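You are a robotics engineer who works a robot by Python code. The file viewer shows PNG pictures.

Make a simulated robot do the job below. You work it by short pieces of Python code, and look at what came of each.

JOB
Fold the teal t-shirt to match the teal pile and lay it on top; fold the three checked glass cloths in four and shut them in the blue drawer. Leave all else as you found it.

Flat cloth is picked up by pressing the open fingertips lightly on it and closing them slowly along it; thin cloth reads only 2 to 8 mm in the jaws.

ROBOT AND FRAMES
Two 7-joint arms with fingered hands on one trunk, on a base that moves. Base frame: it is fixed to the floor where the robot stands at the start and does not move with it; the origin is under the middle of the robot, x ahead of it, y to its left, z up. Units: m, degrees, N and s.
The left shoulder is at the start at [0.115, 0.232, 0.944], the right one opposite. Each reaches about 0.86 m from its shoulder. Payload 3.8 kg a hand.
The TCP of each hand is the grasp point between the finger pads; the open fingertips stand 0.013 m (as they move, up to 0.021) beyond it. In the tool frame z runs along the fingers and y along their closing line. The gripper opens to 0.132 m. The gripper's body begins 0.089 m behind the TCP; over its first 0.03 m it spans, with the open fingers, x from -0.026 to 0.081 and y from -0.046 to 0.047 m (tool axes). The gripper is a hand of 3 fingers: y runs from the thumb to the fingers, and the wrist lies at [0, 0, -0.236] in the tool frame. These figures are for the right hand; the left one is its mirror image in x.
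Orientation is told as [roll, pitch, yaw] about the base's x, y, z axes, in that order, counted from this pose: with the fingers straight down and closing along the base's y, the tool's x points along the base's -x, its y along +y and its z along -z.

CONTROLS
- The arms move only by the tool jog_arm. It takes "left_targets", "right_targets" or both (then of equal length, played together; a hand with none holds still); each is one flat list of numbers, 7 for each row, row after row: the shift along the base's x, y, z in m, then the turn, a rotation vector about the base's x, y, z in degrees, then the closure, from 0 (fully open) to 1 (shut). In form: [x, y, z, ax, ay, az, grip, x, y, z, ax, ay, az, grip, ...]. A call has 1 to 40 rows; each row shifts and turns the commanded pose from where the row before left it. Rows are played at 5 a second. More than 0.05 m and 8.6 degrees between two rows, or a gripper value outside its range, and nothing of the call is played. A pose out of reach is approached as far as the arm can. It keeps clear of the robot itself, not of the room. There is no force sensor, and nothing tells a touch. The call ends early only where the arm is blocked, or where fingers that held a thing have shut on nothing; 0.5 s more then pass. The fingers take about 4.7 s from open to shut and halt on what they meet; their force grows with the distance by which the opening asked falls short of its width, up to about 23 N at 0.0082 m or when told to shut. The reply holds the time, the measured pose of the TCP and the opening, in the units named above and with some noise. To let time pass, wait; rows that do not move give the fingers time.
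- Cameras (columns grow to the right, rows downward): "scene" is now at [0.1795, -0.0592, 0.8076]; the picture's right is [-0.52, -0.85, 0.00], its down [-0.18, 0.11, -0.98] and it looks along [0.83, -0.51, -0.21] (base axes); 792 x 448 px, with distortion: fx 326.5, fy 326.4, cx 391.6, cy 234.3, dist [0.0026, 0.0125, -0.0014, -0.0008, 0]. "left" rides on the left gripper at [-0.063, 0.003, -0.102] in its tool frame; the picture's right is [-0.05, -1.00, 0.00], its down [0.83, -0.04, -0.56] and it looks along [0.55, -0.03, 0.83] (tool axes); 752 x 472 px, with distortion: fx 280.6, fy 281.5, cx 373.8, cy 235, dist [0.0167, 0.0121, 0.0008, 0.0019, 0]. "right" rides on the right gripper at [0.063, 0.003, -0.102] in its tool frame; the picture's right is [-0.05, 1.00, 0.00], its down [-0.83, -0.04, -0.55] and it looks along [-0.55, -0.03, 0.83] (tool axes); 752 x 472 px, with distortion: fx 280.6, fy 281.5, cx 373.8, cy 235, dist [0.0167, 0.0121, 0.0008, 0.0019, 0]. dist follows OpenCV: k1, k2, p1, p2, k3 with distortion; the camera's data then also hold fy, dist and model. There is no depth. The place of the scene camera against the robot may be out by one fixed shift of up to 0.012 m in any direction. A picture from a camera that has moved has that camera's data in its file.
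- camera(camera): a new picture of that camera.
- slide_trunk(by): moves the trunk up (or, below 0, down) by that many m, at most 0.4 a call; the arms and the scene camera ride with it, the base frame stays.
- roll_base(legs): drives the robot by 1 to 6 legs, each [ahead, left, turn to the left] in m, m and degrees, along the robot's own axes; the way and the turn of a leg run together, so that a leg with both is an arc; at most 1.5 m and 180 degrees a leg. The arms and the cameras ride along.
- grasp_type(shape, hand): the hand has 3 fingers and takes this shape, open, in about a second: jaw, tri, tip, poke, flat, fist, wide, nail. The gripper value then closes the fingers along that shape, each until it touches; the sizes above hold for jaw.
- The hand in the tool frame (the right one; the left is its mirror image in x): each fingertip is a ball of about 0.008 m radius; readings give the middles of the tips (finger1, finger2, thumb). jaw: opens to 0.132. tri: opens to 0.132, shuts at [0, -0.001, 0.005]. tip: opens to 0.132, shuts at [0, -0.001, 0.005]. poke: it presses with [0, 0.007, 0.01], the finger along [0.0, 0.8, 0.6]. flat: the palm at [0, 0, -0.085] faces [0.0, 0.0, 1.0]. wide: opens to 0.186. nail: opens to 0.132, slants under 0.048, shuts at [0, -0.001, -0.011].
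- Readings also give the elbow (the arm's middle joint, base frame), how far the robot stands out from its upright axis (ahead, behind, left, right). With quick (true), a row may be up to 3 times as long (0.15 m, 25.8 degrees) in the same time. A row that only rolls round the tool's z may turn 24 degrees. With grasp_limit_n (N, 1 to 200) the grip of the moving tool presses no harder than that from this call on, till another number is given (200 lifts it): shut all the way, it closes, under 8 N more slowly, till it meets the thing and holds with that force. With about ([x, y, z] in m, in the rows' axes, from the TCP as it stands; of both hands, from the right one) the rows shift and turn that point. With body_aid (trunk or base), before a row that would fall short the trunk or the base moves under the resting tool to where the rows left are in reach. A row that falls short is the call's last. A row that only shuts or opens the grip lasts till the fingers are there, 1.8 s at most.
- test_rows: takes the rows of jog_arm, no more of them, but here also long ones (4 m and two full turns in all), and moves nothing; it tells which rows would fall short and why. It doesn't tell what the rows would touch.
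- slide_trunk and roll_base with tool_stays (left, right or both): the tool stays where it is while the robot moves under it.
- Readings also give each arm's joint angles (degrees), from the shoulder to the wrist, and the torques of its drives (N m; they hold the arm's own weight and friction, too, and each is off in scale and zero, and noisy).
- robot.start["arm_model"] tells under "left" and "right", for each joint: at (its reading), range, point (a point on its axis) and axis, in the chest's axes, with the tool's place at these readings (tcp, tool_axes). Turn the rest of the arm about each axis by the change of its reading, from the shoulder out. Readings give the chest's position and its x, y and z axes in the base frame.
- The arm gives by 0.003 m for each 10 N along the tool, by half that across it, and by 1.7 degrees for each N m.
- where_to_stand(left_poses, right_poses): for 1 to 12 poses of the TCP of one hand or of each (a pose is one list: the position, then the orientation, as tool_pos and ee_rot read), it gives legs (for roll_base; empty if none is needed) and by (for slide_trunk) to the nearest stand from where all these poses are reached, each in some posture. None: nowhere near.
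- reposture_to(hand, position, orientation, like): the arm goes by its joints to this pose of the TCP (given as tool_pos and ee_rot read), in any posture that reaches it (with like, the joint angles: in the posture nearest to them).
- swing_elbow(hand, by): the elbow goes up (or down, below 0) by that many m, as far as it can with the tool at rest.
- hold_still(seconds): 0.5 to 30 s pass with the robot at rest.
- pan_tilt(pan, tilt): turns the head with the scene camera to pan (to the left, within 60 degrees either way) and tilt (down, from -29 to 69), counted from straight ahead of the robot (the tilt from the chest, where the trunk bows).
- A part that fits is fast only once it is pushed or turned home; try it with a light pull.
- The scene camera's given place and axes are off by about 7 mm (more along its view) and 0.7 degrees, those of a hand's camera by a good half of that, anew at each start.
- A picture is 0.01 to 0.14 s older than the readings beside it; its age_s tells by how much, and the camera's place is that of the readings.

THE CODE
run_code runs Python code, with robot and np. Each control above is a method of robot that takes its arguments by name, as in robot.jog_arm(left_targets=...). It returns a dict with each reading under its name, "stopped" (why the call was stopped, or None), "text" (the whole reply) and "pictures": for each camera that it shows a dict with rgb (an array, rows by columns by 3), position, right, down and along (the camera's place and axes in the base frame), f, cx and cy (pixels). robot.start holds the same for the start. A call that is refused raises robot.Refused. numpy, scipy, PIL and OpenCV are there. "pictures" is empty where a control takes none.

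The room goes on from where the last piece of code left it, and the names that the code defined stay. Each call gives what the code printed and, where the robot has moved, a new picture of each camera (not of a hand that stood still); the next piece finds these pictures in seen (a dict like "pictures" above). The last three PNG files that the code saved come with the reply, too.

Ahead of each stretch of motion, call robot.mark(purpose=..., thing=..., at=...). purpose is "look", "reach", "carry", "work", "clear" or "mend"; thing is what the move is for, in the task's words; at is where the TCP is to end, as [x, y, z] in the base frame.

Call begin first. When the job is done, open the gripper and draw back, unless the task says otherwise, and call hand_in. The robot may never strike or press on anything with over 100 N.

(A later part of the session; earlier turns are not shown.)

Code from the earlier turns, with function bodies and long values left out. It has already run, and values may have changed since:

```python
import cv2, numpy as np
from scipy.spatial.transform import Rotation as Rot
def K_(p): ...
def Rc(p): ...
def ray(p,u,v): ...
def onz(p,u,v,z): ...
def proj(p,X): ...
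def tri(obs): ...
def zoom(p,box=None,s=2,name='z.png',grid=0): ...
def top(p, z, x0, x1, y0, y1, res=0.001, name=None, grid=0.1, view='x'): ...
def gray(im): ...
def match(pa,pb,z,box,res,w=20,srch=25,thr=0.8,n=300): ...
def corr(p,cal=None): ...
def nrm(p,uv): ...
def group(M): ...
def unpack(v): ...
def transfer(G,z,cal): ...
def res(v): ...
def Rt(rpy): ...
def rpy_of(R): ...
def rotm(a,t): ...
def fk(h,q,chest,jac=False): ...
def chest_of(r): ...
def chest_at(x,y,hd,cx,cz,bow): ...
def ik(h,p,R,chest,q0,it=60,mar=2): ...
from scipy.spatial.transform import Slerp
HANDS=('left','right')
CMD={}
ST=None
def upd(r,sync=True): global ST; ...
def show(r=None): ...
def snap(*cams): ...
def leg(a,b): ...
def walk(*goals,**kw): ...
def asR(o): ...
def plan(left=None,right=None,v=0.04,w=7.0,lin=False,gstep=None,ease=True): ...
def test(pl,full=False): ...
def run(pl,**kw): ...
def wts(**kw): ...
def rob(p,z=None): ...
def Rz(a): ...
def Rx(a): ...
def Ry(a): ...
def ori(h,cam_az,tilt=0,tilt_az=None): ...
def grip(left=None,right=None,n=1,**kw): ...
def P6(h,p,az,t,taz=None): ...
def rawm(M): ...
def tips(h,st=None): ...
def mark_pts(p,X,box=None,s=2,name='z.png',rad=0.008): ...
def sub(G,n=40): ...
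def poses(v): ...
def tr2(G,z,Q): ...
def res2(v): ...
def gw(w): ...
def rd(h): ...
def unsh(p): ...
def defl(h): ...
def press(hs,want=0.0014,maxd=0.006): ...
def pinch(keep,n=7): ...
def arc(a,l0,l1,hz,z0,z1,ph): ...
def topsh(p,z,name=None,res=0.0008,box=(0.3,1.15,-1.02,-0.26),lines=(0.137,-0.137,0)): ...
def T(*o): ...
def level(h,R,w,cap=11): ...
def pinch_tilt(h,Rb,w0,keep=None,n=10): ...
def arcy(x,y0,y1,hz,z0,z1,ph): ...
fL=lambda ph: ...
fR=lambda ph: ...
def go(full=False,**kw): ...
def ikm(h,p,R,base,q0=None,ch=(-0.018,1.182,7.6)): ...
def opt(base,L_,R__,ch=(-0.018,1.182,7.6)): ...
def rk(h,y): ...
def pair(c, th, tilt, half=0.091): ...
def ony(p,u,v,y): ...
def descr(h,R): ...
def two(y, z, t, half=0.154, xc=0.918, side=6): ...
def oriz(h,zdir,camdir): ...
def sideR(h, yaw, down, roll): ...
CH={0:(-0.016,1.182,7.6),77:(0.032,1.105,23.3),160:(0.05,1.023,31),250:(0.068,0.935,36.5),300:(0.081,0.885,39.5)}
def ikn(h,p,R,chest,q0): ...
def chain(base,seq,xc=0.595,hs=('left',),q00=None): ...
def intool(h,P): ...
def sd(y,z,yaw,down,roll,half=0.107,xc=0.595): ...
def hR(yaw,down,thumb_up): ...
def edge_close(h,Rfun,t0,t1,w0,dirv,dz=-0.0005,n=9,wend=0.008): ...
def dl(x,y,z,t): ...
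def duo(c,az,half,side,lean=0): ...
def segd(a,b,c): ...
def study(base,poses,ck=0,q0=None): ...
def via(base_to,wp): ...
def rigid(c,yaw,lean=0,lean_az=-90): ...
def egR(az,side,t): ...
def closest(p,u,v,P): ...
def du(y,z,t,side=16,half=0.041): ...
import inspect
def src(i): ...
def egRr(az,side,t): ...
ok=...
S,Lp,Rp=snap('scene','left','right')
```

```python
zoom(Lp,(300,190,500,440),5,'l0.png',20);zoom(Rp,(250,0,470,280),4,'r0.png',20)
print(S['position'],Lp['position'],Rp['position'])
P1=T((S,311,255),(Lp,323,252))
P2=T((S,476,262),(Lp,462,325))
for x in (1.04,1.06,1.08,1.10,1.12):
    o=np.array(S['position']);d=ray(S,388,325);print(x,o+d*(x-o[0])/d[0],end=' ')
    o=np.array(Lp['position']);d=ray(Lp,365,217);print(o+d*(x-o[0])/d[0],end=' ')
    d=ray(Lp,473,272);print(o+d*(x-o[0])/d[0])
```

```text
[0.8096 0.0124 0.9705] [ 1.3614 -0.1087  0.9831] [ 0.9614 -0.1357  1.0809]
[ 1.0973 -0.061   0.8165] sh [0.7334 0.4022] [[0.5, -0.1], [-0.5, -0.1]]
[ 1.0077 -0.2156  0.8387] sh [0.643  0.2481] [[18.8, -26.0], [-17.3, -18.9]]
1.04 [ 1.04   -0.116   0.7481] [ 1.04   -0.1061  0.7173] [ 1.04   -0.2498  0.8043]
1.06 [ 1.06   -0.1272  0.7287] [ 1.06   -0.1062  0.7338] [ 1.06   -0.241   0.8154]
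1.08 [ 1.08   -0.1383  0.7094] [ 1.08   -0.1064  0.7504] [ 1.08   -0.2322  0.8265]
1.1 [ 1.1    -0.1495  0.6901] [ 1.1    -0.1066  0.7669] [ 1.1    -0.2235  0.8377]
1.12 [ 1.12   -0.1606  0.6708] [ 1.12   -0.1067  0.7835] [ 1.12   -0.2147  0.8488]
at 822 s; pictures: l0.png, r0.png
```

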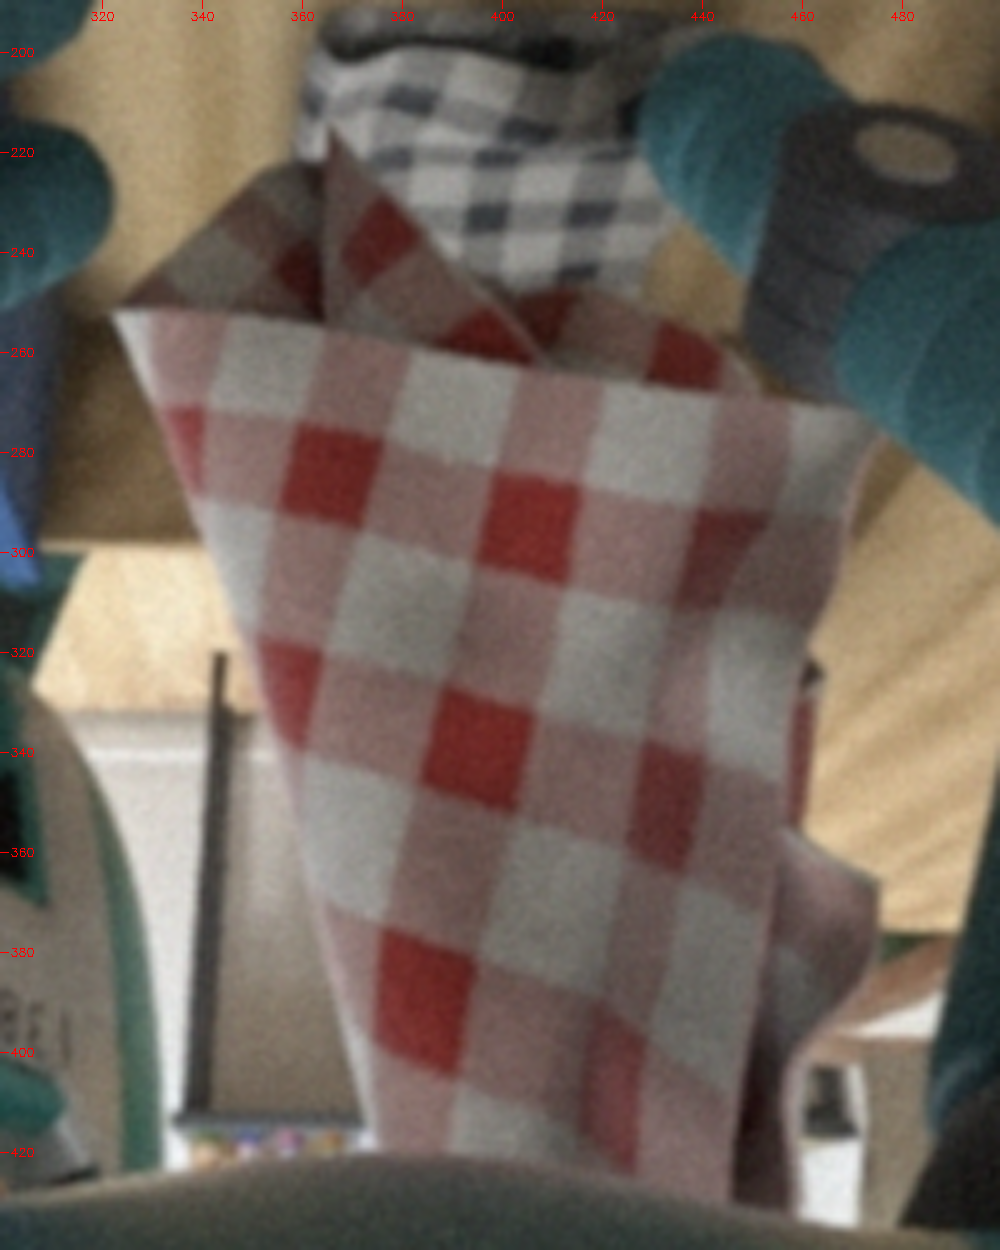

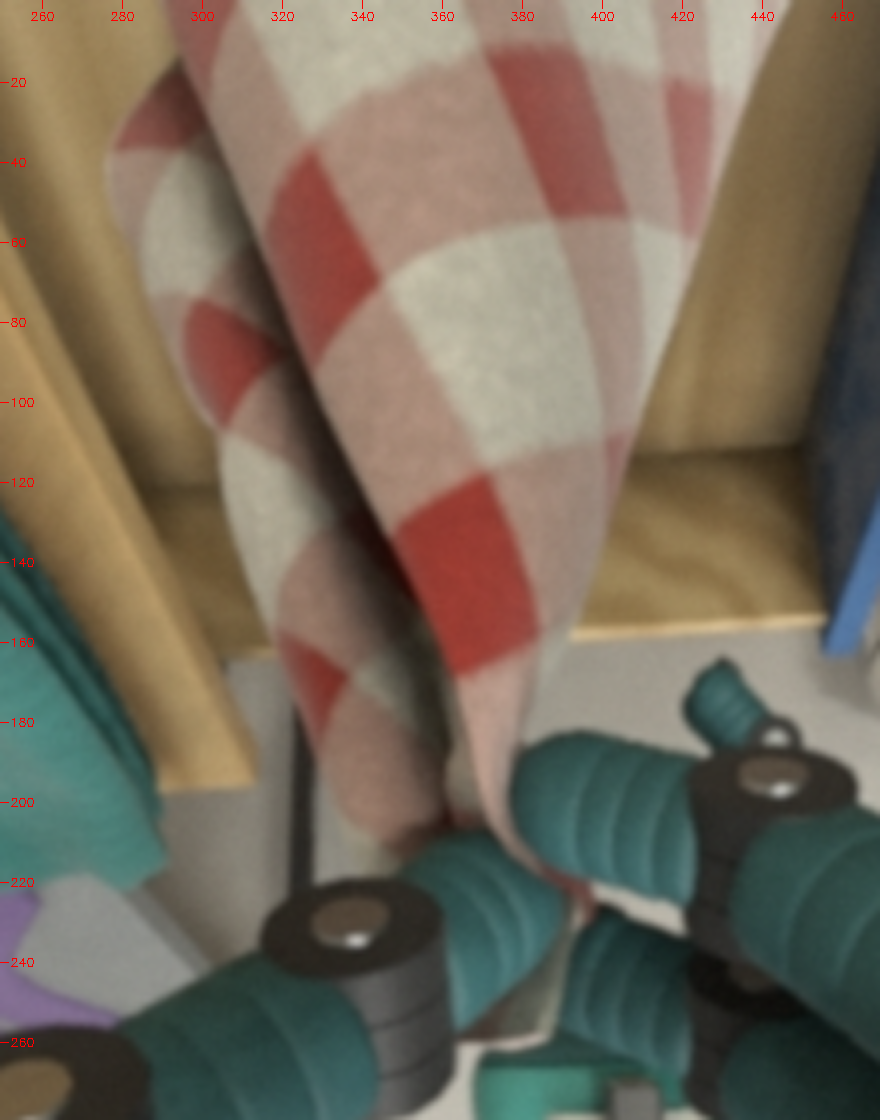

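```python
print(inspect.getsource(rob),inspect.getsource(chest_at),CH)
def hz(h,az,down,roll=0):
    """fingers toward az, pitched down; camera on top, rolled about the fingers"""
    z=np.array([np.cos(np.radians(az))*np.cos(np.radians(down)),np.sin(np.radians(az))*np.cos(np.radians(down)),-np.sin(np.radians(down))])
    return Rot.from_rotvec(z*np.radians(roll)).as_matrix()@oriz(h,z,[0,0,1])
q0={h:ST[h+'_joint angles'] for h in HANDS}
for b in [(0.60,-0.035,-48),(0.59,-0.03,-58)]:
  for ck in (70,):
    print(b,ck)
    xc=0.82
    L=[('B',(((0.89,-0.34,0.99),hz('left',-120,15)),((0.87,-0.44,1.15),ori('right',300,10)))),
       ('A',(((0.90,-0.42,1.25),ori('left',-150,45)),((0.85,-0.42,0.93),hz('right',-10,15)))),
       ('hold',two(-0.38,1.10,12,xc=xc)),('low',two(-0.335,1.046,8,xc=xc)),('far',two(-0.49,0.935,2,xc=xc)),('end',two(-0.345,0.825,33,xc=xc)),
       ('pinch',duo((xc,-0.395,0.812),90,0.037,17)),('up',duo((xc,-0.395,0.99),90,0.037,17))]
    study(b,L,ck,{'left':[90,45,-60,70,-80,70,80],'right':[110,38,-59,108,-110,82,30]})
```

```text
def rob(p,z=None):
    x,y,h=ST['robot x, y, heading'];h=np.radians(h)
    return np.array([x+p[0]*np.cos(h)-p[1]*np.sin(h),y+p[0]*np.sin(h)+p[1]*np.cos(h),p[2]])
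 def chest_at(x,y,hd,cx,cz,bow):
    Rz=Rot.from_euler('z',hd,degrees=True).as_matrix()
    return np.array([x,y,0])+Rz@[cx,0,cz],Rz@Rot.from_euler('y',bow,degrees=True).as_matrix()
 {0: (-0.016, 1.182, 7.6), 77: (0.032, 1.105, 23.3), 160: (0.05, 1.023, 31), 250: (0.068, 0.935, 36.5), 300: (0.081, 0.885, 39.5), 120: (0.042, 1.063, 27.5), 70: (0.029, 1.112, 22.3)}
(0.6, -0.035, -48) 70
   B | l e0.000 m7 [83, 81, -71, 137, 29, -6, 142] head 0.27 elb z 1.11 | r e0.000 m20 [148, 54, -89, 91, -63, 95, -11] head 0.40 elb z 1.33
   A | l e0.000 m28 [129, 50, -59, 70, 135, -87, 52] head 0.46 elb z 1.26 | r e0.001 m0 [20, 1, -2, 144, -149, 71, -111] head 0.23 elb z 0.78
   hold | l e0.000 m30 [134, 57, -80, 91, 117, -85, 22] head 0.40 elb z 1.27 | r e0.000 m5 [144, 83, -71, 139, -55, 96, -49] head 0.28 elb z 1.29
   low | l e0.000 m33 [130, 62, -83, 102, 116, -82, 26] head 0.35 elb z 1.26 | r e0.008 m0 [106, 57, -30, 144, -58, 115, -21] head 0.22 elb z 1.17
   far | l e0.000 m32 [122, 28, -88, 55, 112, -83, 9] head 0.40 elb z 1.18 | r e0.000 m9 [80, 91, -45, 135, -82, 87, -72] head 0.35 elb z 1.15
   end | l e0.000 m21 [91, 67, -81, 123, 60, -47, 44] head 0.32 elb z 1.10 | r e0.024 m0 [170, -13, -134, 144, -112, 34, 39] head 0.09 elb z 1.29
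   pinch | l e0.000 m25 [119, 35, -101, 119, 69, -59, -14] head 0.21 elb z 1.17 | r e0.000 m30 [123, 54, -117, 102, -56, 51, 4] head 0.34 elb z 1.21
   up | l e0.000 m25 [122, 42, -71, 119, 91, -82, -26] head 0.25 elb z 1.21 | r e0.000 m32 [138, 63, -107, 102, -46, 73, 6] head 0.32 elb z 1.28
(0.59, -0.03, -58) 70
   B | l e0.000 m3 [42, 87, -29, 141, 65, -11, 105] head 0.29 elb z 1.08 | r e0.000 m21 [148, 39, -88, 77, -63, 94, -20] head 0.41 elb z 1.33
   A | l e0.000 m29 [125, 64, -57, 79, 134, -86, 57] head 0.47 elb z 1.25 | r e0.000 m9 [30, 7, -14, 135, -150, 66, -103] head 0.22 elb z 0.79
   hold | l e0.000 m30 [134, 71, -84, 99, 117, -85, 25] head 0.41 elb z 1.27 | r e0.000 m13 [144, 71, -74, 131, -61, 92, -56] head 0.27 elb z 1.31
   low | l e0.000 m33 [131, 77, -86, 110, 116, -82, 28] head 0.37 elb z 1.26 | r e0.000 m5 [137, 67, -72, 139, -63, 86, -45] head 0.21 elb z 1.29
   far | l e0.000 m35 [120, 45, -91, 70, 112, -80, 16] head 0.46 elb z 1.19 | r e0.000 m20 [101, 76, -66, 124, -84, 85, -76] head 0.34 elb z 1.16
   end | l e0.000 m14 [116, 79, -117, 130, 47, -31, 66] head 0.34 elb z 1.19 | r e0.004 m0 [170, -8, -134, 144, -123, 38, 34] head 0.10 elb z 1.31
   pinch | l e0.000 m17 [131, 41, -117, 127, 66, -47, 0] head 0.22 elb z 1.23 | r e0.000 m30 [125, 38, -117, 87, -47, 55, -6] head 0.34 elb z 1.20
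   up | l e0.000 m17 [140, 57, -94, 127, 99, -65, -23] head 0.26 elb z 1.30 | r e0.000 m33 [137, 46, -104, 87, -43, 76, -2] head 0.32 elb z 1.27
at 822 s; pictures: none, as the robot has not moved
```

```python
def wide(y,z,t,xc,half=0.150,side=6,az=0,y0=-0.40):
    c=np.array([xc,y0,0])+Rz(az)@np.array([0,y-y0,z]);return duo(c,az,half,side,t)
def score(b,ck,L,q0):
    ch=chest_at(*b,*CH[ck]);head=ch[0]+ch[1]@np.array([0.17,0,-0.11]);Q={h:np.array(q0[h],float) for h in HANDS};out=[]
    for nm,pp in L:
        for h,(p,R) in zip(('left','right'),pp):
            q,e,m,pts=ikn(h,p,R,ch,Q[h]);Q[h]=q;out.append((m-1000*e,nm,h,min(segd(pts[3],pts[5],head),segd(pts[5],np.array(p),head))))
    w=min(out);return round(w[0],1),w[1],w[2],round(min(o[3] for o in out),2)
qq={'left':[100,45,-62,60,-82,90,-12],'right':[110,38,-70,100,-100,80,130]}
for b in [(0.641,0.131,-60),(0.60,0.06,-55),(0.56,0.04,-50),(0.56,0.04,-60),(0.60,0.06,-65)]:
  for xc,az in [(0.80,0),(0.86,0),(0.84,15),(0.90,15)]:
    L=[('hold',wide(-0.36,1.10,12,xc,az=az)),('low',wide(-0.35,1.046,8,xc,az=az)),('far',wide(-0.50,0.935,8,xc,az=az)),('end',wide(-0.36,0.825,30,xc,az=az)),
       ('mid',duo((xc,-0.41,0.90),45+az,0.08,12)),('pinch',duo((xc,-0.41,0.812),90+az,0.037,17)),('up',duo((xc,-0.41,0.99),90+az,0.037,17))]
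    print(b,xc,az,score(b,70,L,qq))
```

```text
(0.641, 0.131, -60) 0.8 0 (np.float64(-99.0), 'end', 'left', np.float64(0.23))
(0.641, 0.131, -60) 0.86 0 (np.float64(-89.4), 'end', 'left', np.float64(0.25))
(0.641, 0.131, -60) 0.84 15 (np.float64(10.3), 'pinch', 'left', np.float64(0.32))
(0.641, 0.131, -60) 0.9 15 (np.float64(-9.9), 'up', 'right', np.float64(0.31))
(0.6, 0.06, -55) 0.8 0 (np.float64(-12.2), 'end', 'right', np.float64(0.21))
(0.6, 0.06, -55) 0.86 0 (np.float64(-102.2), 'end', 'left', np.float64(0.2))
(0.6, 0.06, -55) 0.84 15 (np.float64(1.6), 'end', 'right', np.float64(0.25))
(0.6, 0.06, -55) 0.9 15 (np.float64(11.0), 'end', 'right', np.float64(0.25))
(0.56, 0.04, -50) 0.8 0 (np.float64(-105.3), 'end', 'left', np.float64(0.19))
(0.56, 0.04, -50) 0.86 0 (np.float64(-91.9), 'pinch', 'left', np.float64(0.19))
(0.56, 0.04, -50) 0.84 15 (np.float64(1.4), 'end', 'right', np.float64(0.24))
(0.56, 0.04, -50) 0.9 15 (np.float64(-109.7), 'end', 'left', np.float64(0.24))
(0.56, 0.04, -60) 0.8 0 (np.float64(4.0), 'end', 'right', np.float64(0.18))
(0.56, 0.04, -60) 0.86 0 (np.float64(15.1), 'end', 'right', np.float64(0.19))
(0.56, 0.04, -60) 0.84 15 (np.float64(9.5), 'end', 'right', np.float64(0.22))
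(0.56, 0.04, -60) 0.9 15 (np.float64(-8.9), 'up', 'right', np.float64(0.23))
(0.6, 0.06, -65) 0.8 0 (np.float64(3.0), 'end', 'right', np.float64(0.19))
(0.6, 0.06, -65) 0.86 0 (np.float64(13.3), 'end', 'right', np.float64(0.19))
(0.6, 0.06, -65) 0.84 15 (np.float64(-2.7), 'pinch', 'left', np.float64(0.24))
(0.6, 0.06, -65) 0.9 15 (np.float64(-10.0), 'up', 'right', np.float64(0.24))
at 822 s; pictures: none, as the robot has not moved
```

```python
def wide(y,z,t,xc,half=0.150,side=6,az=0,y0=-0.42,rin=False):
    c=np.array([xc,y0,0])+Rz(az)@np.array([0,y-y0,z]);Lw,Rw=duo(c,az,half,side,t)
    if rin: Rw=(Rw[0],Rw[1]@Rz(180))
    return Lw,Rw
for b,xc,az in [((0.58,0.06,-58),0.86,5)]:
  for rin in (False,True):
    print(b,xc,az,rin)
    k=dict(az=az,rin=rin)
    Ra=hz('right',-5,30,0 if rin else 180)
    L=[('B',(((0.90,-0.32,0.99),hz('left',-115,25,180)),((0.88,-0.42,1.15),ori('right',300,10)))),
       ('A',(((0.92,-0.40,1.25),egR(10,45,0)),((0.88,-0.40,0.93),Ra))),
       ('hold',wide(-0.38,1.10,12,xc,**k)),('low',wide(-0.365,1.046,8,xc,**k)),('far',wide(-0.51,0.935,10,xc,**k)),('mid',wide(-0.41,0.885,18,xc,**k)),('end',wide(-0.375,0.825,28,xc,**k)),
       ('mid',duo((xc,-0.42,0.90),45+az,0.08,12)),('pinch',duo((xc,-0.42,0.812),90+az,0.037,17)),('up',duo((xc,-0.42,0.99),90+az,0.037,17))]
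    study(b,L,70,{'left':[100,45,-62,60,-82,90,30],'right':[110,38,-59,108,-110,82,30]})
```

```text
(0.58, 0.06, -58) 0.86 5 False
   B | l e0.000 m12 [61, 74, -34, 132, -113, 35, 108] head 0.34 elb z 1.05 | r e0.000 m22 [147, 35, -96, 59, -61, 93, -35] head 0.47 elb z 1.32
   A | l e0.004 m0 [140, 33, -104, 12, -11, 115, 9] head 0.45 elb z 1.28 | r e0.000 m26 [125, 60, -117, 118, -4, -21, 22] head 0.34 elb z 1.22
   hold | l e0.000 m30 [140, 60, -99, 76, -57, 81, 15] head 0.49 elb z 1.29 | r e0.000 m27 [142, 70, -87, 113, 111, -88, -81] head 0.37 elb z 1.30
   low | l e0.000 m33 [137, 61, -101, 82, -58, 78, 17] head 0.46 elb z 1.28 | r e0.000 m26 [134, 70, -84, 118, 109, -85, -77] head 0.33 elb z 1.27
   far | l e0.000 m26 [120, 27, -98, 28, -59, 78, -4] head 0.40 elb z 1.16 | r e0.000 m42 [119, 67, -92, 99, 95, -73, -97] head 0.46 elb z 1.21
   mid | l e0.000 m45 [120, 58, -102, 87, -75, 52, 23] head 0.47 elb z 1.20 | r e0.000 m20 [128, 64, -107, 124, 78, -65, -64] head 0.33 elb z 1.24
   end | l e0.000 m41 [111, 65, -104, 103, -101, 36, 41] head 0.42 elb z 1.17 | r e0.000 m12 [126, 50, -117, 132, 56, -69, -36] head 0.24 elb z 1.22
   mid | l e0.000 m48 [121, 54, -96, 96, -74, 63, 82] head 0.39 elb z 1.20 | r e0.000 m20 [116, 50, -91, 75, 115, -74, -152] head 0.45 elb z 1.18
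   pinch | l e0.000 m18 [122, 40, -108, 100, -98, 50, 154] head 0.33 elb z 1.19 | r e0.044 m0 [99, 36, -72, 76, 90, -83, -172] head 0.39 elb z 1.07
   up | l e0.000 m30 [133, 48, -93, 100, -80, 69, 142] head 0.38 elb z 1.26 | r e0.046 m0 [104, 34, -46, 71, 90, -110, -172] head 0.41 elb z 1.11
(0.58, 0.06, -58) 0.86 5 True
   B | l e0.000 m12 [61, 74, -34, 132, -113, 35, 108] head 0.34 elb z 1.05 | r e0.000 m22 [147, 35, -96, 59, -61, 93, -35] head 0.47 elb z 1.32
   A | l e0.004 m0 [140, 33, -104, 12, -11, 115, 9] head 0.45 elb z 1.28 | r e0.000 m26 [79, 58, -58, 118, -133, 40, -55] head 0.34 elb z 1.04
   hold | l e0.000 m30 [140, 60, -99, 76, -57, 81, 15] head 0.49 elb z 1.29 | r e0.000 m26 [142, 70, -86, 113, -69, 89, -81] head 0.37 elb z 1.30
   low | l e0.000 m33 [137, 61, -101, 82, -58, 78, 17] head 0.46 elb z 1.28 | r e0.000 m26 [133, 70, -83, 118, -71, 85, -77] head 0.33 elb z 1.27
   far | l e0.000 m26 [120, 27, -98, 28, -59, 78, -4] head 0.40 elb z 1.16 | r e0.000 m42 [119, 67, -91, 99, -85, 73, -97] head 0.46 elb z 1.21
   mid | l e0.000 m45 [120, 58, -102, 87, -75, 52, 23] head 0.47 elb z 1.20 | r e0.000 m20 [125, 64, -104, 124, -103, 67, -64] head 0.33 elb z 1.23
   end | l e0.000 m41 [111, 65, -104, 103, -101, 36, 41] head 0.42 elb z 1.17 | r e0.000 m12 [126, 51, -117, 132, -124, 69, -37] head 0.24 elb z 1.22
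   mid | l e0.000 m48 [121, 54, -96, 96, -74, 63, 82] head 0.39 elb z 1.20 | r e0.000 m41 [116, 50, -91, 75, -65, 74, 28] head 0.45 elb z 1.18
   pinch | l e0.000 m18 [122, 40, -108, 100, -98, 50, 154] head 0.33 elb z 1.19 | r e0.000 m30 [109, 24, -92, 38, -62, 85, -29] head 0.36 elb z 1.10
   up | l e0.000 m30 [133, 48, -93, 100, -80, 69, 142] head 0.38 elb z 1.26 | r e0.000 m21 [132, 26, -118, 37, -30, 94, -33] head 0.41 elb z 1.22
at 822 s; pictures: none, as the robot has not moved
```

```python
WB=(0.58,0.06,-58)
robot.mark(purpose='mend',thing='red checked glass cloth: carry it over the table and offer a corner to the left hand',at=[0.88,-0.46,1.15])
Rt_=via(WB,((0.88,-0.46,1.15),ori('right',308,14,128)))
Lt_=via(WB,((0.95,-0.27,1.035),hz('left',-112,25,180),gw(0.05)))
print(Rt_[0],Lt_[0])
Lm=Slerp([0,1],Rot.from_matrix([CMD['left'][1],Lt_[1]]))
ok=go(left=[((1.26,-0.06,0.94),Lm(0.25).as_matrix()),((1.20,-0.03,1.0),Lm(0.6).as_matrix()),Lt_],
      right=[((1.07,-0.15,1.10),ori('right',222,27,42)),((1.06,-0.21,1.145),ori('right',275,19,95)),Rt_],v=0.03,w=7,full=True)
if ok:
    walk(WB);upd(robot.pan_tilt(pan=5,tilt=-18),sync=False)
rd('right');show()
S,Lp,Rp=snap('scene','left','right')
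```

```text
[ 1.0738 -0.2853  1.15  ] [ 1.0884 -0.0834  1.035 ]
22 rows; right hand would fall short: row 17, 18, 19, 20, 21, 22 (row 17: joint 6 at its end (1 is at the shoulder); short by 0.009 m and 6.0 degrees; no clear posture reaches the last pose from here; it does with the base 0.2 m ahead and 0.0 to the left; it does with the tool turned by [4.0, -29.0, -5.0] degrees about the base axes; with body_aid the robot looks for a place from which the rows are in reach)
left fingertips at the last pose, as now bent (base frame): [[1.056, -0.079, 1.022], [1.056, -0.09, 1.044], [1.122, -0.09, 1.034]]
right fingertips at the last pose, as now bent (base frame): [[1.079, -0.296, 1.145], [1.06, -0.283, 1.149], [1.077, -0.28, 1.149]]
NOT RUN: right hand would fall short: row 17, 18, 19, 20, 21, 22 (row 17: joint 6 at its end (1 is at the shoulder); short by 0.009 m and 6.0 degrees; no clear posture reaches the last pose from here; it does with the base 0.2 m ahead and 0.0 to the left; it does with the tool turned by [4.0, -29.0, -5.0] degrees about the base axes; with body_aid the robot looks for a place from which the rows are in reach)
left fingertips at the last pose, as now bent (base frame): [[1.056, -0.079, 1.022], [1.056, -0.09, 1.044], [1.122, -0.09, 1.034]]
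right fingertips at the last pose, as now bent (base frame): [[1.079, -0.296, 1.145], [1.06, -0.283, 1.149], [1.077, -0.28, 1.149]]
right cmd [ 1.08  -0.135  1.03 ] meas [1.0794, -0.1347, 1.0303] [0.2, -34.9, -0.1] w 0.0038 tq [17.89, 3.73, 5.64, -1.57, -0.45, -0.48, 0.07] tips [[0.0126, 0.006, 0.0034], [-0.0123, 0.0073, 0.0041], [0.0005, -0.0045, 0.0015]]
left [1.2618, -0.11, 0.9001] [-0.1, 19.9, 0.0] w 0.0491 q [102.9, 44.2, -62.0, 36.9, -81.5, 104.4, -31.2] elb [1.1518, 0.121, 1.108]
right [1.0794, -0.1347, 1.0303] [0.2, -34.9, -0.1] w 0.0038 q [124.3, 44.3, -74.8, 107.9, -100.7, 68.1, 144.9] elb [0.7301, -0.343, 1.215]
t 821.3 base [0.6414, 0.1311, -41.9] out [0.73, 0.28, 0.39, 0.35] chest [0.6677, 0.1115, 1.1087] bow 22.8 trunk [-0.407, 0.075]
at 822 s; pictures: scene
```

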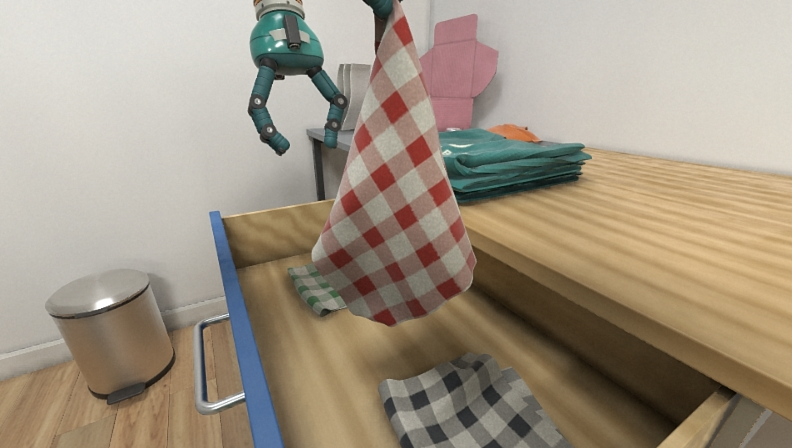

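```python
Rt_=via(WB,((0.875,-0.45,1.145),ori('right',305,8,0)))
ok=go(left=[((1.26,-0.05,0.94),Lm(0.25).as_matrix()),((1.20,-0.025,1.0),Lm(0.6).as_matrix()),Lt_],
      right=[((1.07,-0.15,1.10),ori('right',222,26,30)),((1.06,-0.21,1.14),ori('right',275,16,30)),Rt_],v=0.03,w=7,full=True)
if ok:
    walk(WB);upd(robot.pan_tilt(pan=5,tilt=-18),sync=False)
rd('right');show()
S,Lp,Rp=snap('scene','left','right')
```

```text
22 rows; every row is in reach
left fingertips at the last pose, as now bent (base frame): [[1.056, -0.079, 1.023], [1.056, -0.089, 1.044], [1.122, -0.09, 1.034]]
right fingertips at the last pose, as now bent (base frame): [[1.072, -0.288, 1.143], [1.053, -0.274, 1.14], [1.069, -0.272, 1.145]]
right cmd [ 0.875  -0.448   1.1449] meas [0.875, -0.4476, 1.1452] [-6.7, 4.5, 124.7] w 0.0032 tq [20.92, 4.31, 3.91, -0.1, -0.13, -0.21, 0.09] tips [[0.012, 0.0031, 0.0036], [-0.0123, 0.0073, 0.0041], [0.0005, -0.0045, 0.0015]]
left [0.951, -0.2685, 1.0355] [-0.2, 65.1, 67.9] w 0.0493 q [72.2, 100.7, -46.4, 136.1, -91.3, 17.5, 100.7] elb [1.1299, 0.21, 1.1701]
right [0.875, -0.4476, 1.1452] [-6.7, 4.5, 124.7] w 0.0032 q [131.7, 35.2, -64.1, 51.9, -80.3, 106.9, -42.4] elb [0.5801, -0.383, 1.2501]
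t 833.3 base [0.5816, 0.0598, -57.7] out [0.67, 0.28, 0.61, 0.31] chest [0.5995, 0.0356, 1.1087] bow 22.8 trunk [-0.407, 0.074]
at 834 s; pictures: scene, right, left
```

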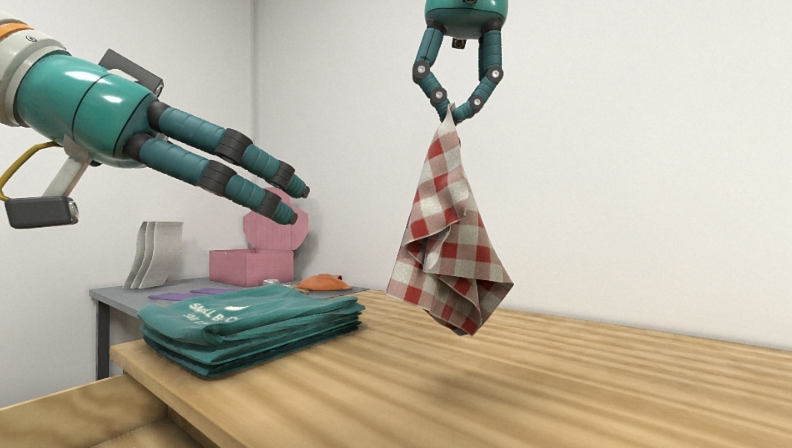

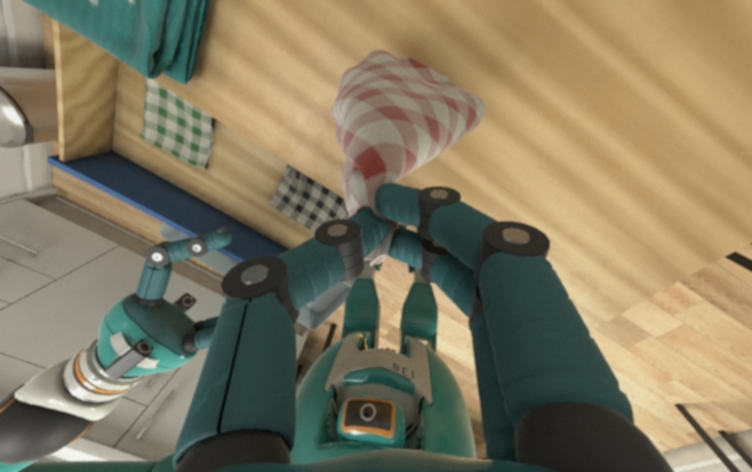

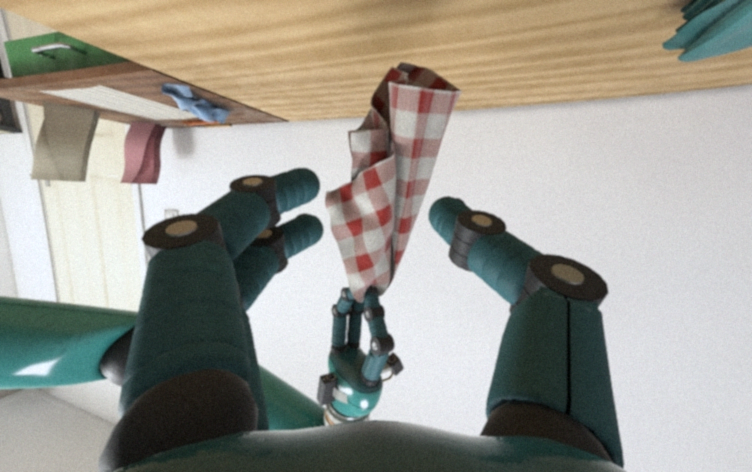

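```python
zoom(S,(370,90,530,350),5,'s0.png',10)
zoom(Lp,(310,50,480,310),5,'l0.png',10)
```

```text
at 834 s; pictures: s0.png, l0.png
```

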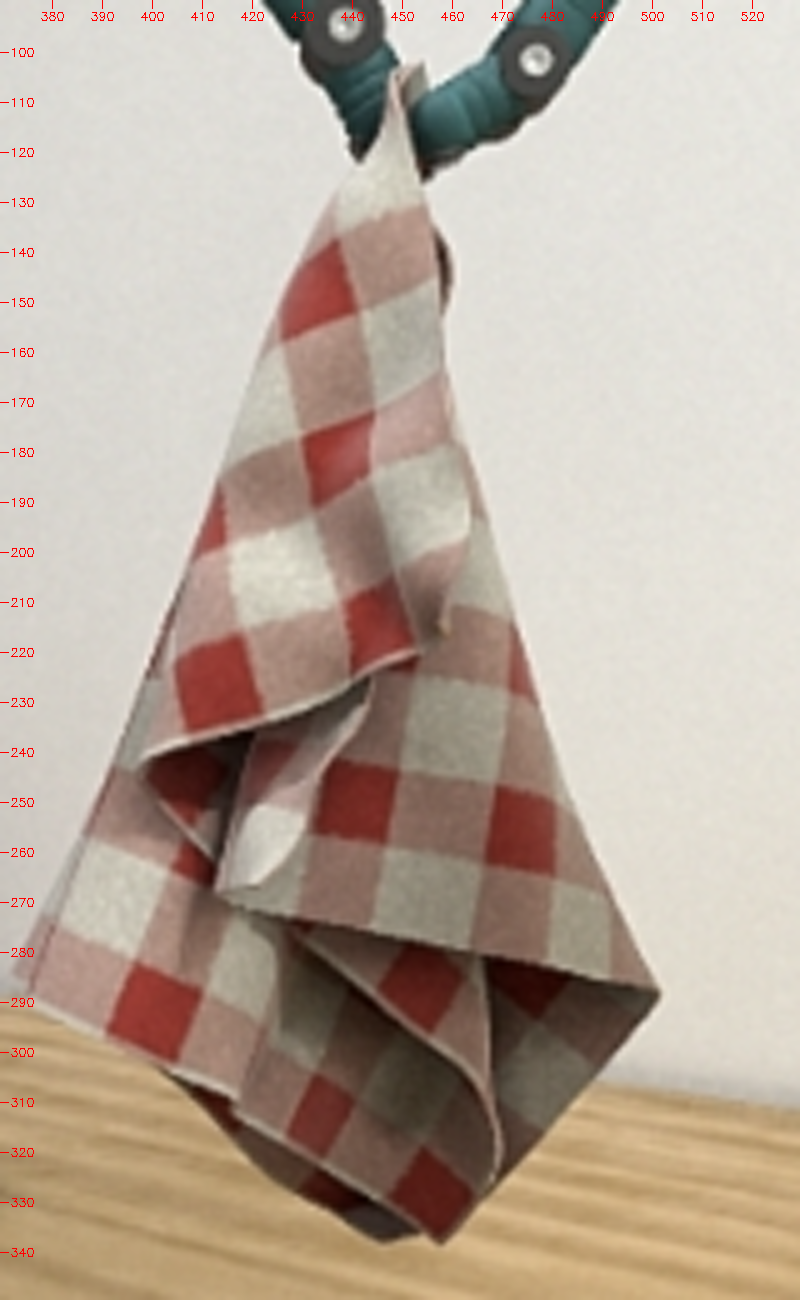

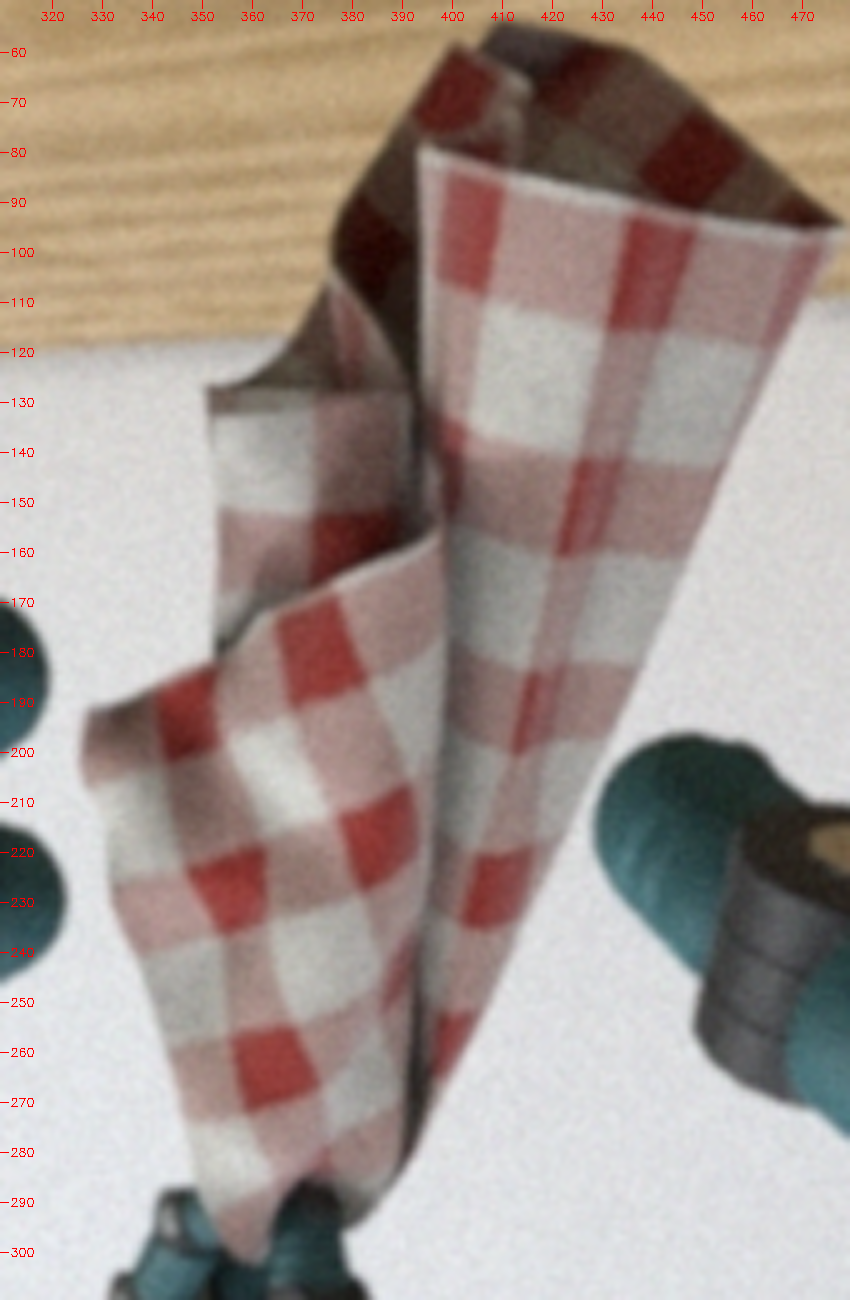

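```python
print('A');A_=T((S,459,216),(Lp,327,192))
print('A row1/2');T((S,453,220),(Lp,341,188))
print('A row2/3');T((S,440,225),(Lp,353,181))
print('A row3/4');T((S,422,232),(Lp,364,171))
print('A row4/5');T((S,406,238),(Lp,378,165))
print('bend');T((S,398,241),(Lp,397,157))
print('A col1/2');T((S,463,195),(Lp,326,207))
print('A col2/3');T((S,462,178),(Lp,332,227))
print('B');B_=T((S,421,267),(Lp,351,128))
print('B col1/2');T((S,431,252),(Lp,353,152))
print('B row');T((S,413,267),(Lp,390,128))
print('C');T((S,458,338),(Lp,401,58))
print(tips('right'))
```

```text
A
[ 0.8447 -0.4141  1.0289] sh [0.479  0.0504] [[-0.0, 0.9], [-0.0, 0.9]]
A row1/2
[ 0.8562 -0.4238  1.0247] sh [0.4905 0.0406] [[-0.0, 1.4], [-0.1, 1.4]]
A row2/3
[ 0.871  -0.4221  1.0183] sh [0.5052 0.0422] [[-0.1, 2.4], [-0.2, 2.6]]
A row3/4
[ 0.8876 -0.4116  1.0096] sh [0.5218 0.0526] [[-0.3, 3.3], [-0.2, 3.7]]
A row4/5
[ 0.9044 -0.4054  1.0036] sh [0.5387 0.0588] [[-0.2, 2.5], [-0.2, 3.1]]
bend
[ 0.9206 -0.412   0.9977] sh [0.5549 0.0521] [[-0.5, 4.1], [-0.5, 5.3]]
A col1/2
[ 0.8418 -0.4168  1.0477] sh [0.476  0.0477] [[-0.0, 3.5], [-0.3, 3.3]]
A col2/3
[ 0.846  -0.4233  1.0681] sh [0.4802 0.0412] [[0.1, 1.7], [-0.2, 1.6]]
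B
[ 0.8797 -0.3966  0.9726] sh [0.514  0.0677] [[-0.7, 3.9], [-0.1, 4.8]]
B col1/2
[ 0.8756 -0.4109  0.9898] sh [0.5099 0.0534] [[-0.2, 1.9], [-0.1, 2.1]]
B row
[ 0.9083 -0.425   0.968 ] sh [0.5425 0.0392] [[-0.6, 3.5], [-0.3, 4.6]]
C
[ 0.8909 -0.5101  0.8675] sh [ 0.5247 -0.0458] [[-0.5, 1.9], [-0.1, 2.6]]
[[ 0.8798 -0.4592  1.1422]
 [ 0.8627 -0.4417  1.1393]
 [ 0.8791 -0.4454  1.1443]]
at 834 s; pictures: none, as the robot has not moved
```

```python
robot.mark(purpose='mend',thing='red checked glass cloth: first corner for the left hand',at=[0.90,-0.445,1.02])
G0=CMD['right'][0].copy();G1=np.array([0.88,-0.465,1.125]);dA=-70
mv=lambda P:G1+Rz(dA)@(np.array(P)-G0)
tg=mv(A_+[0.023,-0.012,0.014]);print('A',mv(A_),'target',tg)
RLg=hz('left',-90,27,180)
ok=go(left=[((0.925,-0.32,1.05),hz('left',-98,27,180),gw(0.045)),(tg-RLg[:,2]*0.07,RLg,gw(0.04))],
      right=[((G0+G1)/2,Rz(dA*0.6)@CMD['right'][1]),(G1,Rz(dA)@CMD['right'][1])],v=0.025,w=7,full=True)
upd(robot.hold_still(seconds=0.6),sync=False)
S,Lp,Rp=snap('scene','left','right')
zoom(S,(330,100,550,370),4,'s0.png',10)
zoom(Lp,(270,20,490,320),4,'l0.png',10)
```

```text
A [ 0.9015 -0.4249  1.009 ] target [ 0.8981 -0.4507  1.023 ]
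12 rows; every row is in reach
left fingertips at the last pose, as now bent (base frame): [[0.865, -0.387, 1.042], [0.866, -0.398, 1.063], [0.932, -0.392, 1.053]]
right fingertips at the last pose, as now bent (base frame): [[0.87, -0.473, 1.123], [0.882, -0.452, 1.12], [0.884, -0.468, 1.125]]
at 838 s; pictures: scene, right, left, s0.png, l0.png
```

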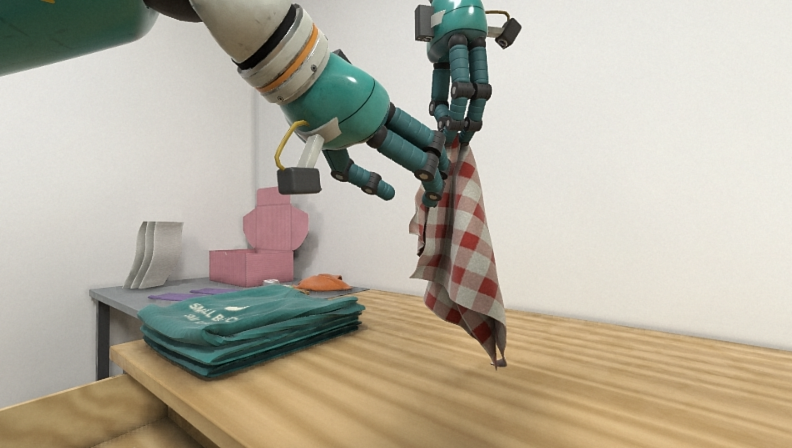

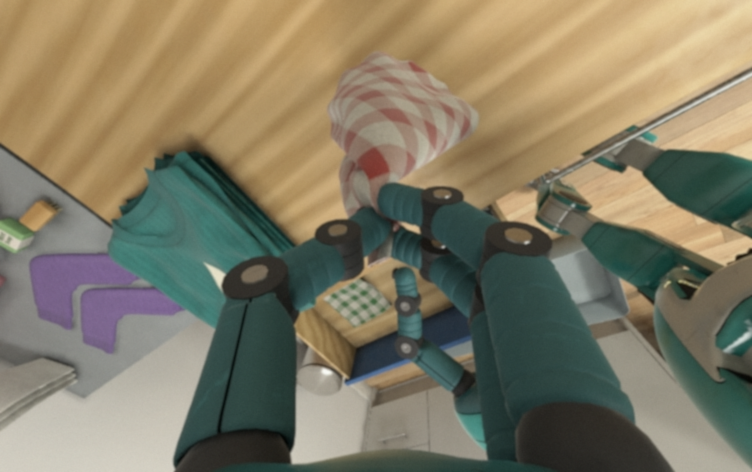

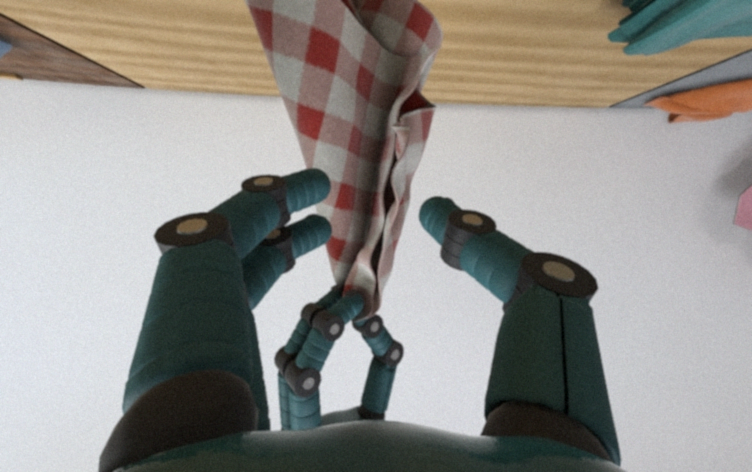

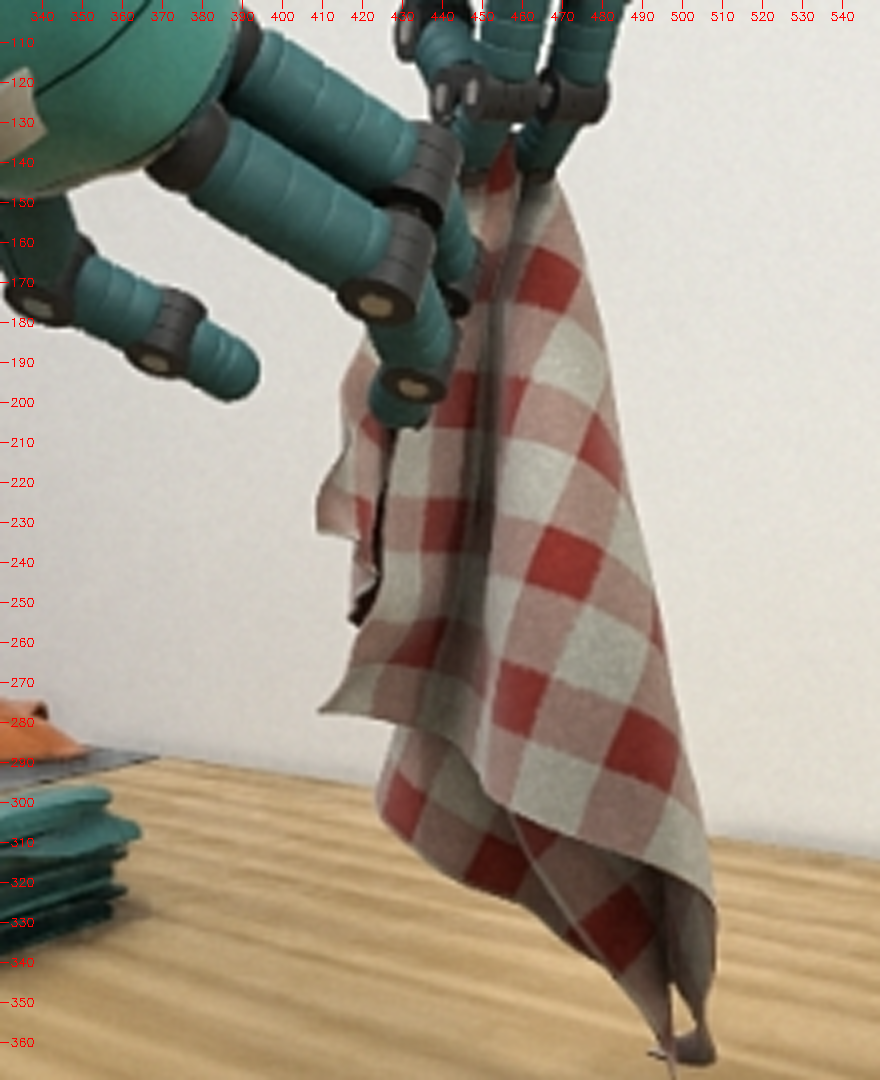

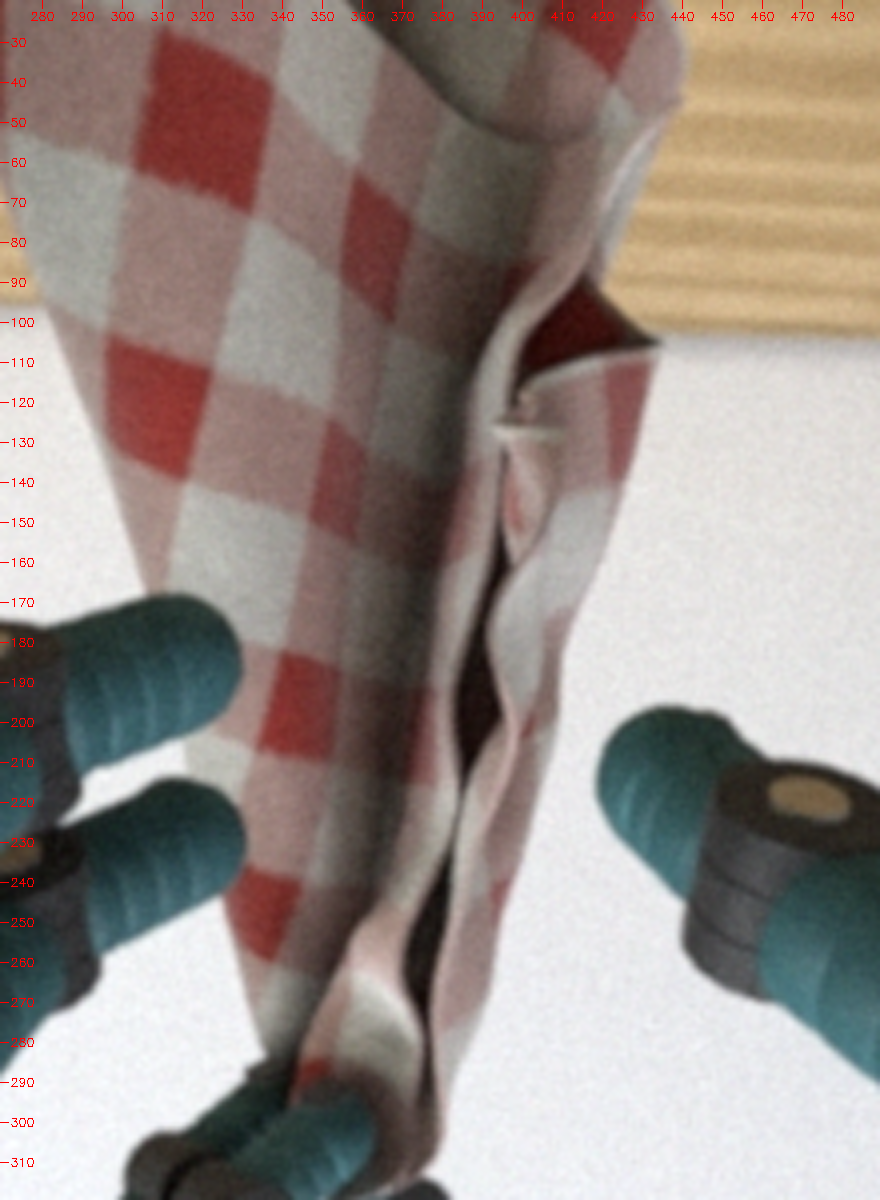

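```python
print('B');B_=T((S,409,277),(Lp,441,44))
print('A');A_=T((S,409,232),(Lp,394,126))
print('B row1/2');b1=T((S,423,279),(Lp,420,52))
print('B row2/3');b2=T((S,431,280),(Lp,406,55))
print('B row3/4');b3=T((S,444,285),(Lp,382,46))
print('B col1/2');c1=T((S,416,265),(Lp,421,70))
print('B col2/3');c2=T((S,420,254),(Lp,413,87))
print('T bend');t1=T((S,418,256),(Lp,435,106))
print('T low');t2=T((S,424,298),(Lp,441,35))
print(tips('left'))
```

```text
B
[ 0.9368 -0.4545  0.9517] sh [0.5709 0.0095] [[-2.6, 2.5], [-5.1, 7.3]]
A
[ 0.9078 -0.4146  1.0111] sh [0.5421 0.0496] [[-1.0, 2.0], [-2.1, 4.8]]
B row1/2
[ 0.9269 -0.4732  0.9477] sh [ 0.5608 -0.0091] [[-2.3, 2.6], [-4.2, 6.6]]
B row2/3
[ 0.9182 -0.4798  0.9466] sh [ 0.5521 -0.0157] [[-2.1, 2.5], [-3.5, 6.0]]
B row3/4
[ 0.9004 -0.4818  0.9411] sh [ 0.5343 -0.0175] [[-2.4, 2.9], [-3.6, 7.0]]
B col1/2
[ 0.9252 -0.4537  0.9678] sh [0.5593 0.0104] [[-2.3, 2.7], [-4.4, 7.0]]
B col2/3
[ 0.9196 -0.4521  0.9806] sh [0.5536 0.012 ] [[-3.1, 4.0], [-5.8, 9.7]]
T bend
[ 0.9444 -0.4899  0.9766] sh [ 0.5783 -0.0259] [[-1.5, 2.1], [-2.8, 4.5]]
T low
[ 0.9501 -0.5145  0.9133] sh [ 0.5838 -0.0506] [[-2.0, 1.9], [-3.5, 5.0]]
[[ 0.8693 -0.3866  1.0423]
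 [ 0.8694 -0.3979  1.0633]
 [ 0.9273 -0.3916  1.0529]]
at 838 s; pictures: none, as the robot has not moved
```

```python
RLg=hz('left',-116,15,180);tg=np.array([0.917,-0.471,0.962]);g=gw(0.038)
ok=go(left=[((0.932,-0.395,0.995),hz('left',-108,19,180),g),(tg-RLg[:,2]*0.05,RLg,g),(tg-RLg[:,2]*0.012,RLg,g)],v=[0.025,0.015,0.01],w=6,full=True)
S,Lp,Rp=snap('scene','left','right')
zoom(S,(330,150,550,370),5,'s0.png',10)
zoom(Lp,(250,60,510,340),4,'l0.png',10)
print(tips('left'))
```

```text
11 rows; every row is in reach
left fingertips at the last pose, as now bent (base frame): [[0.896, -0.45, 0.952], [0.893, -0.455, 0.976], [0.946, -0.477, 0.964]]
[[ 0.8967 -0.4491  0.9529]
 [ 0.8946 -0.4559  0.9758]
 [ 0.9466 -0.4758  0.9645]]
at 840 s; pictures: scene, left, s0.png, l0.png
```

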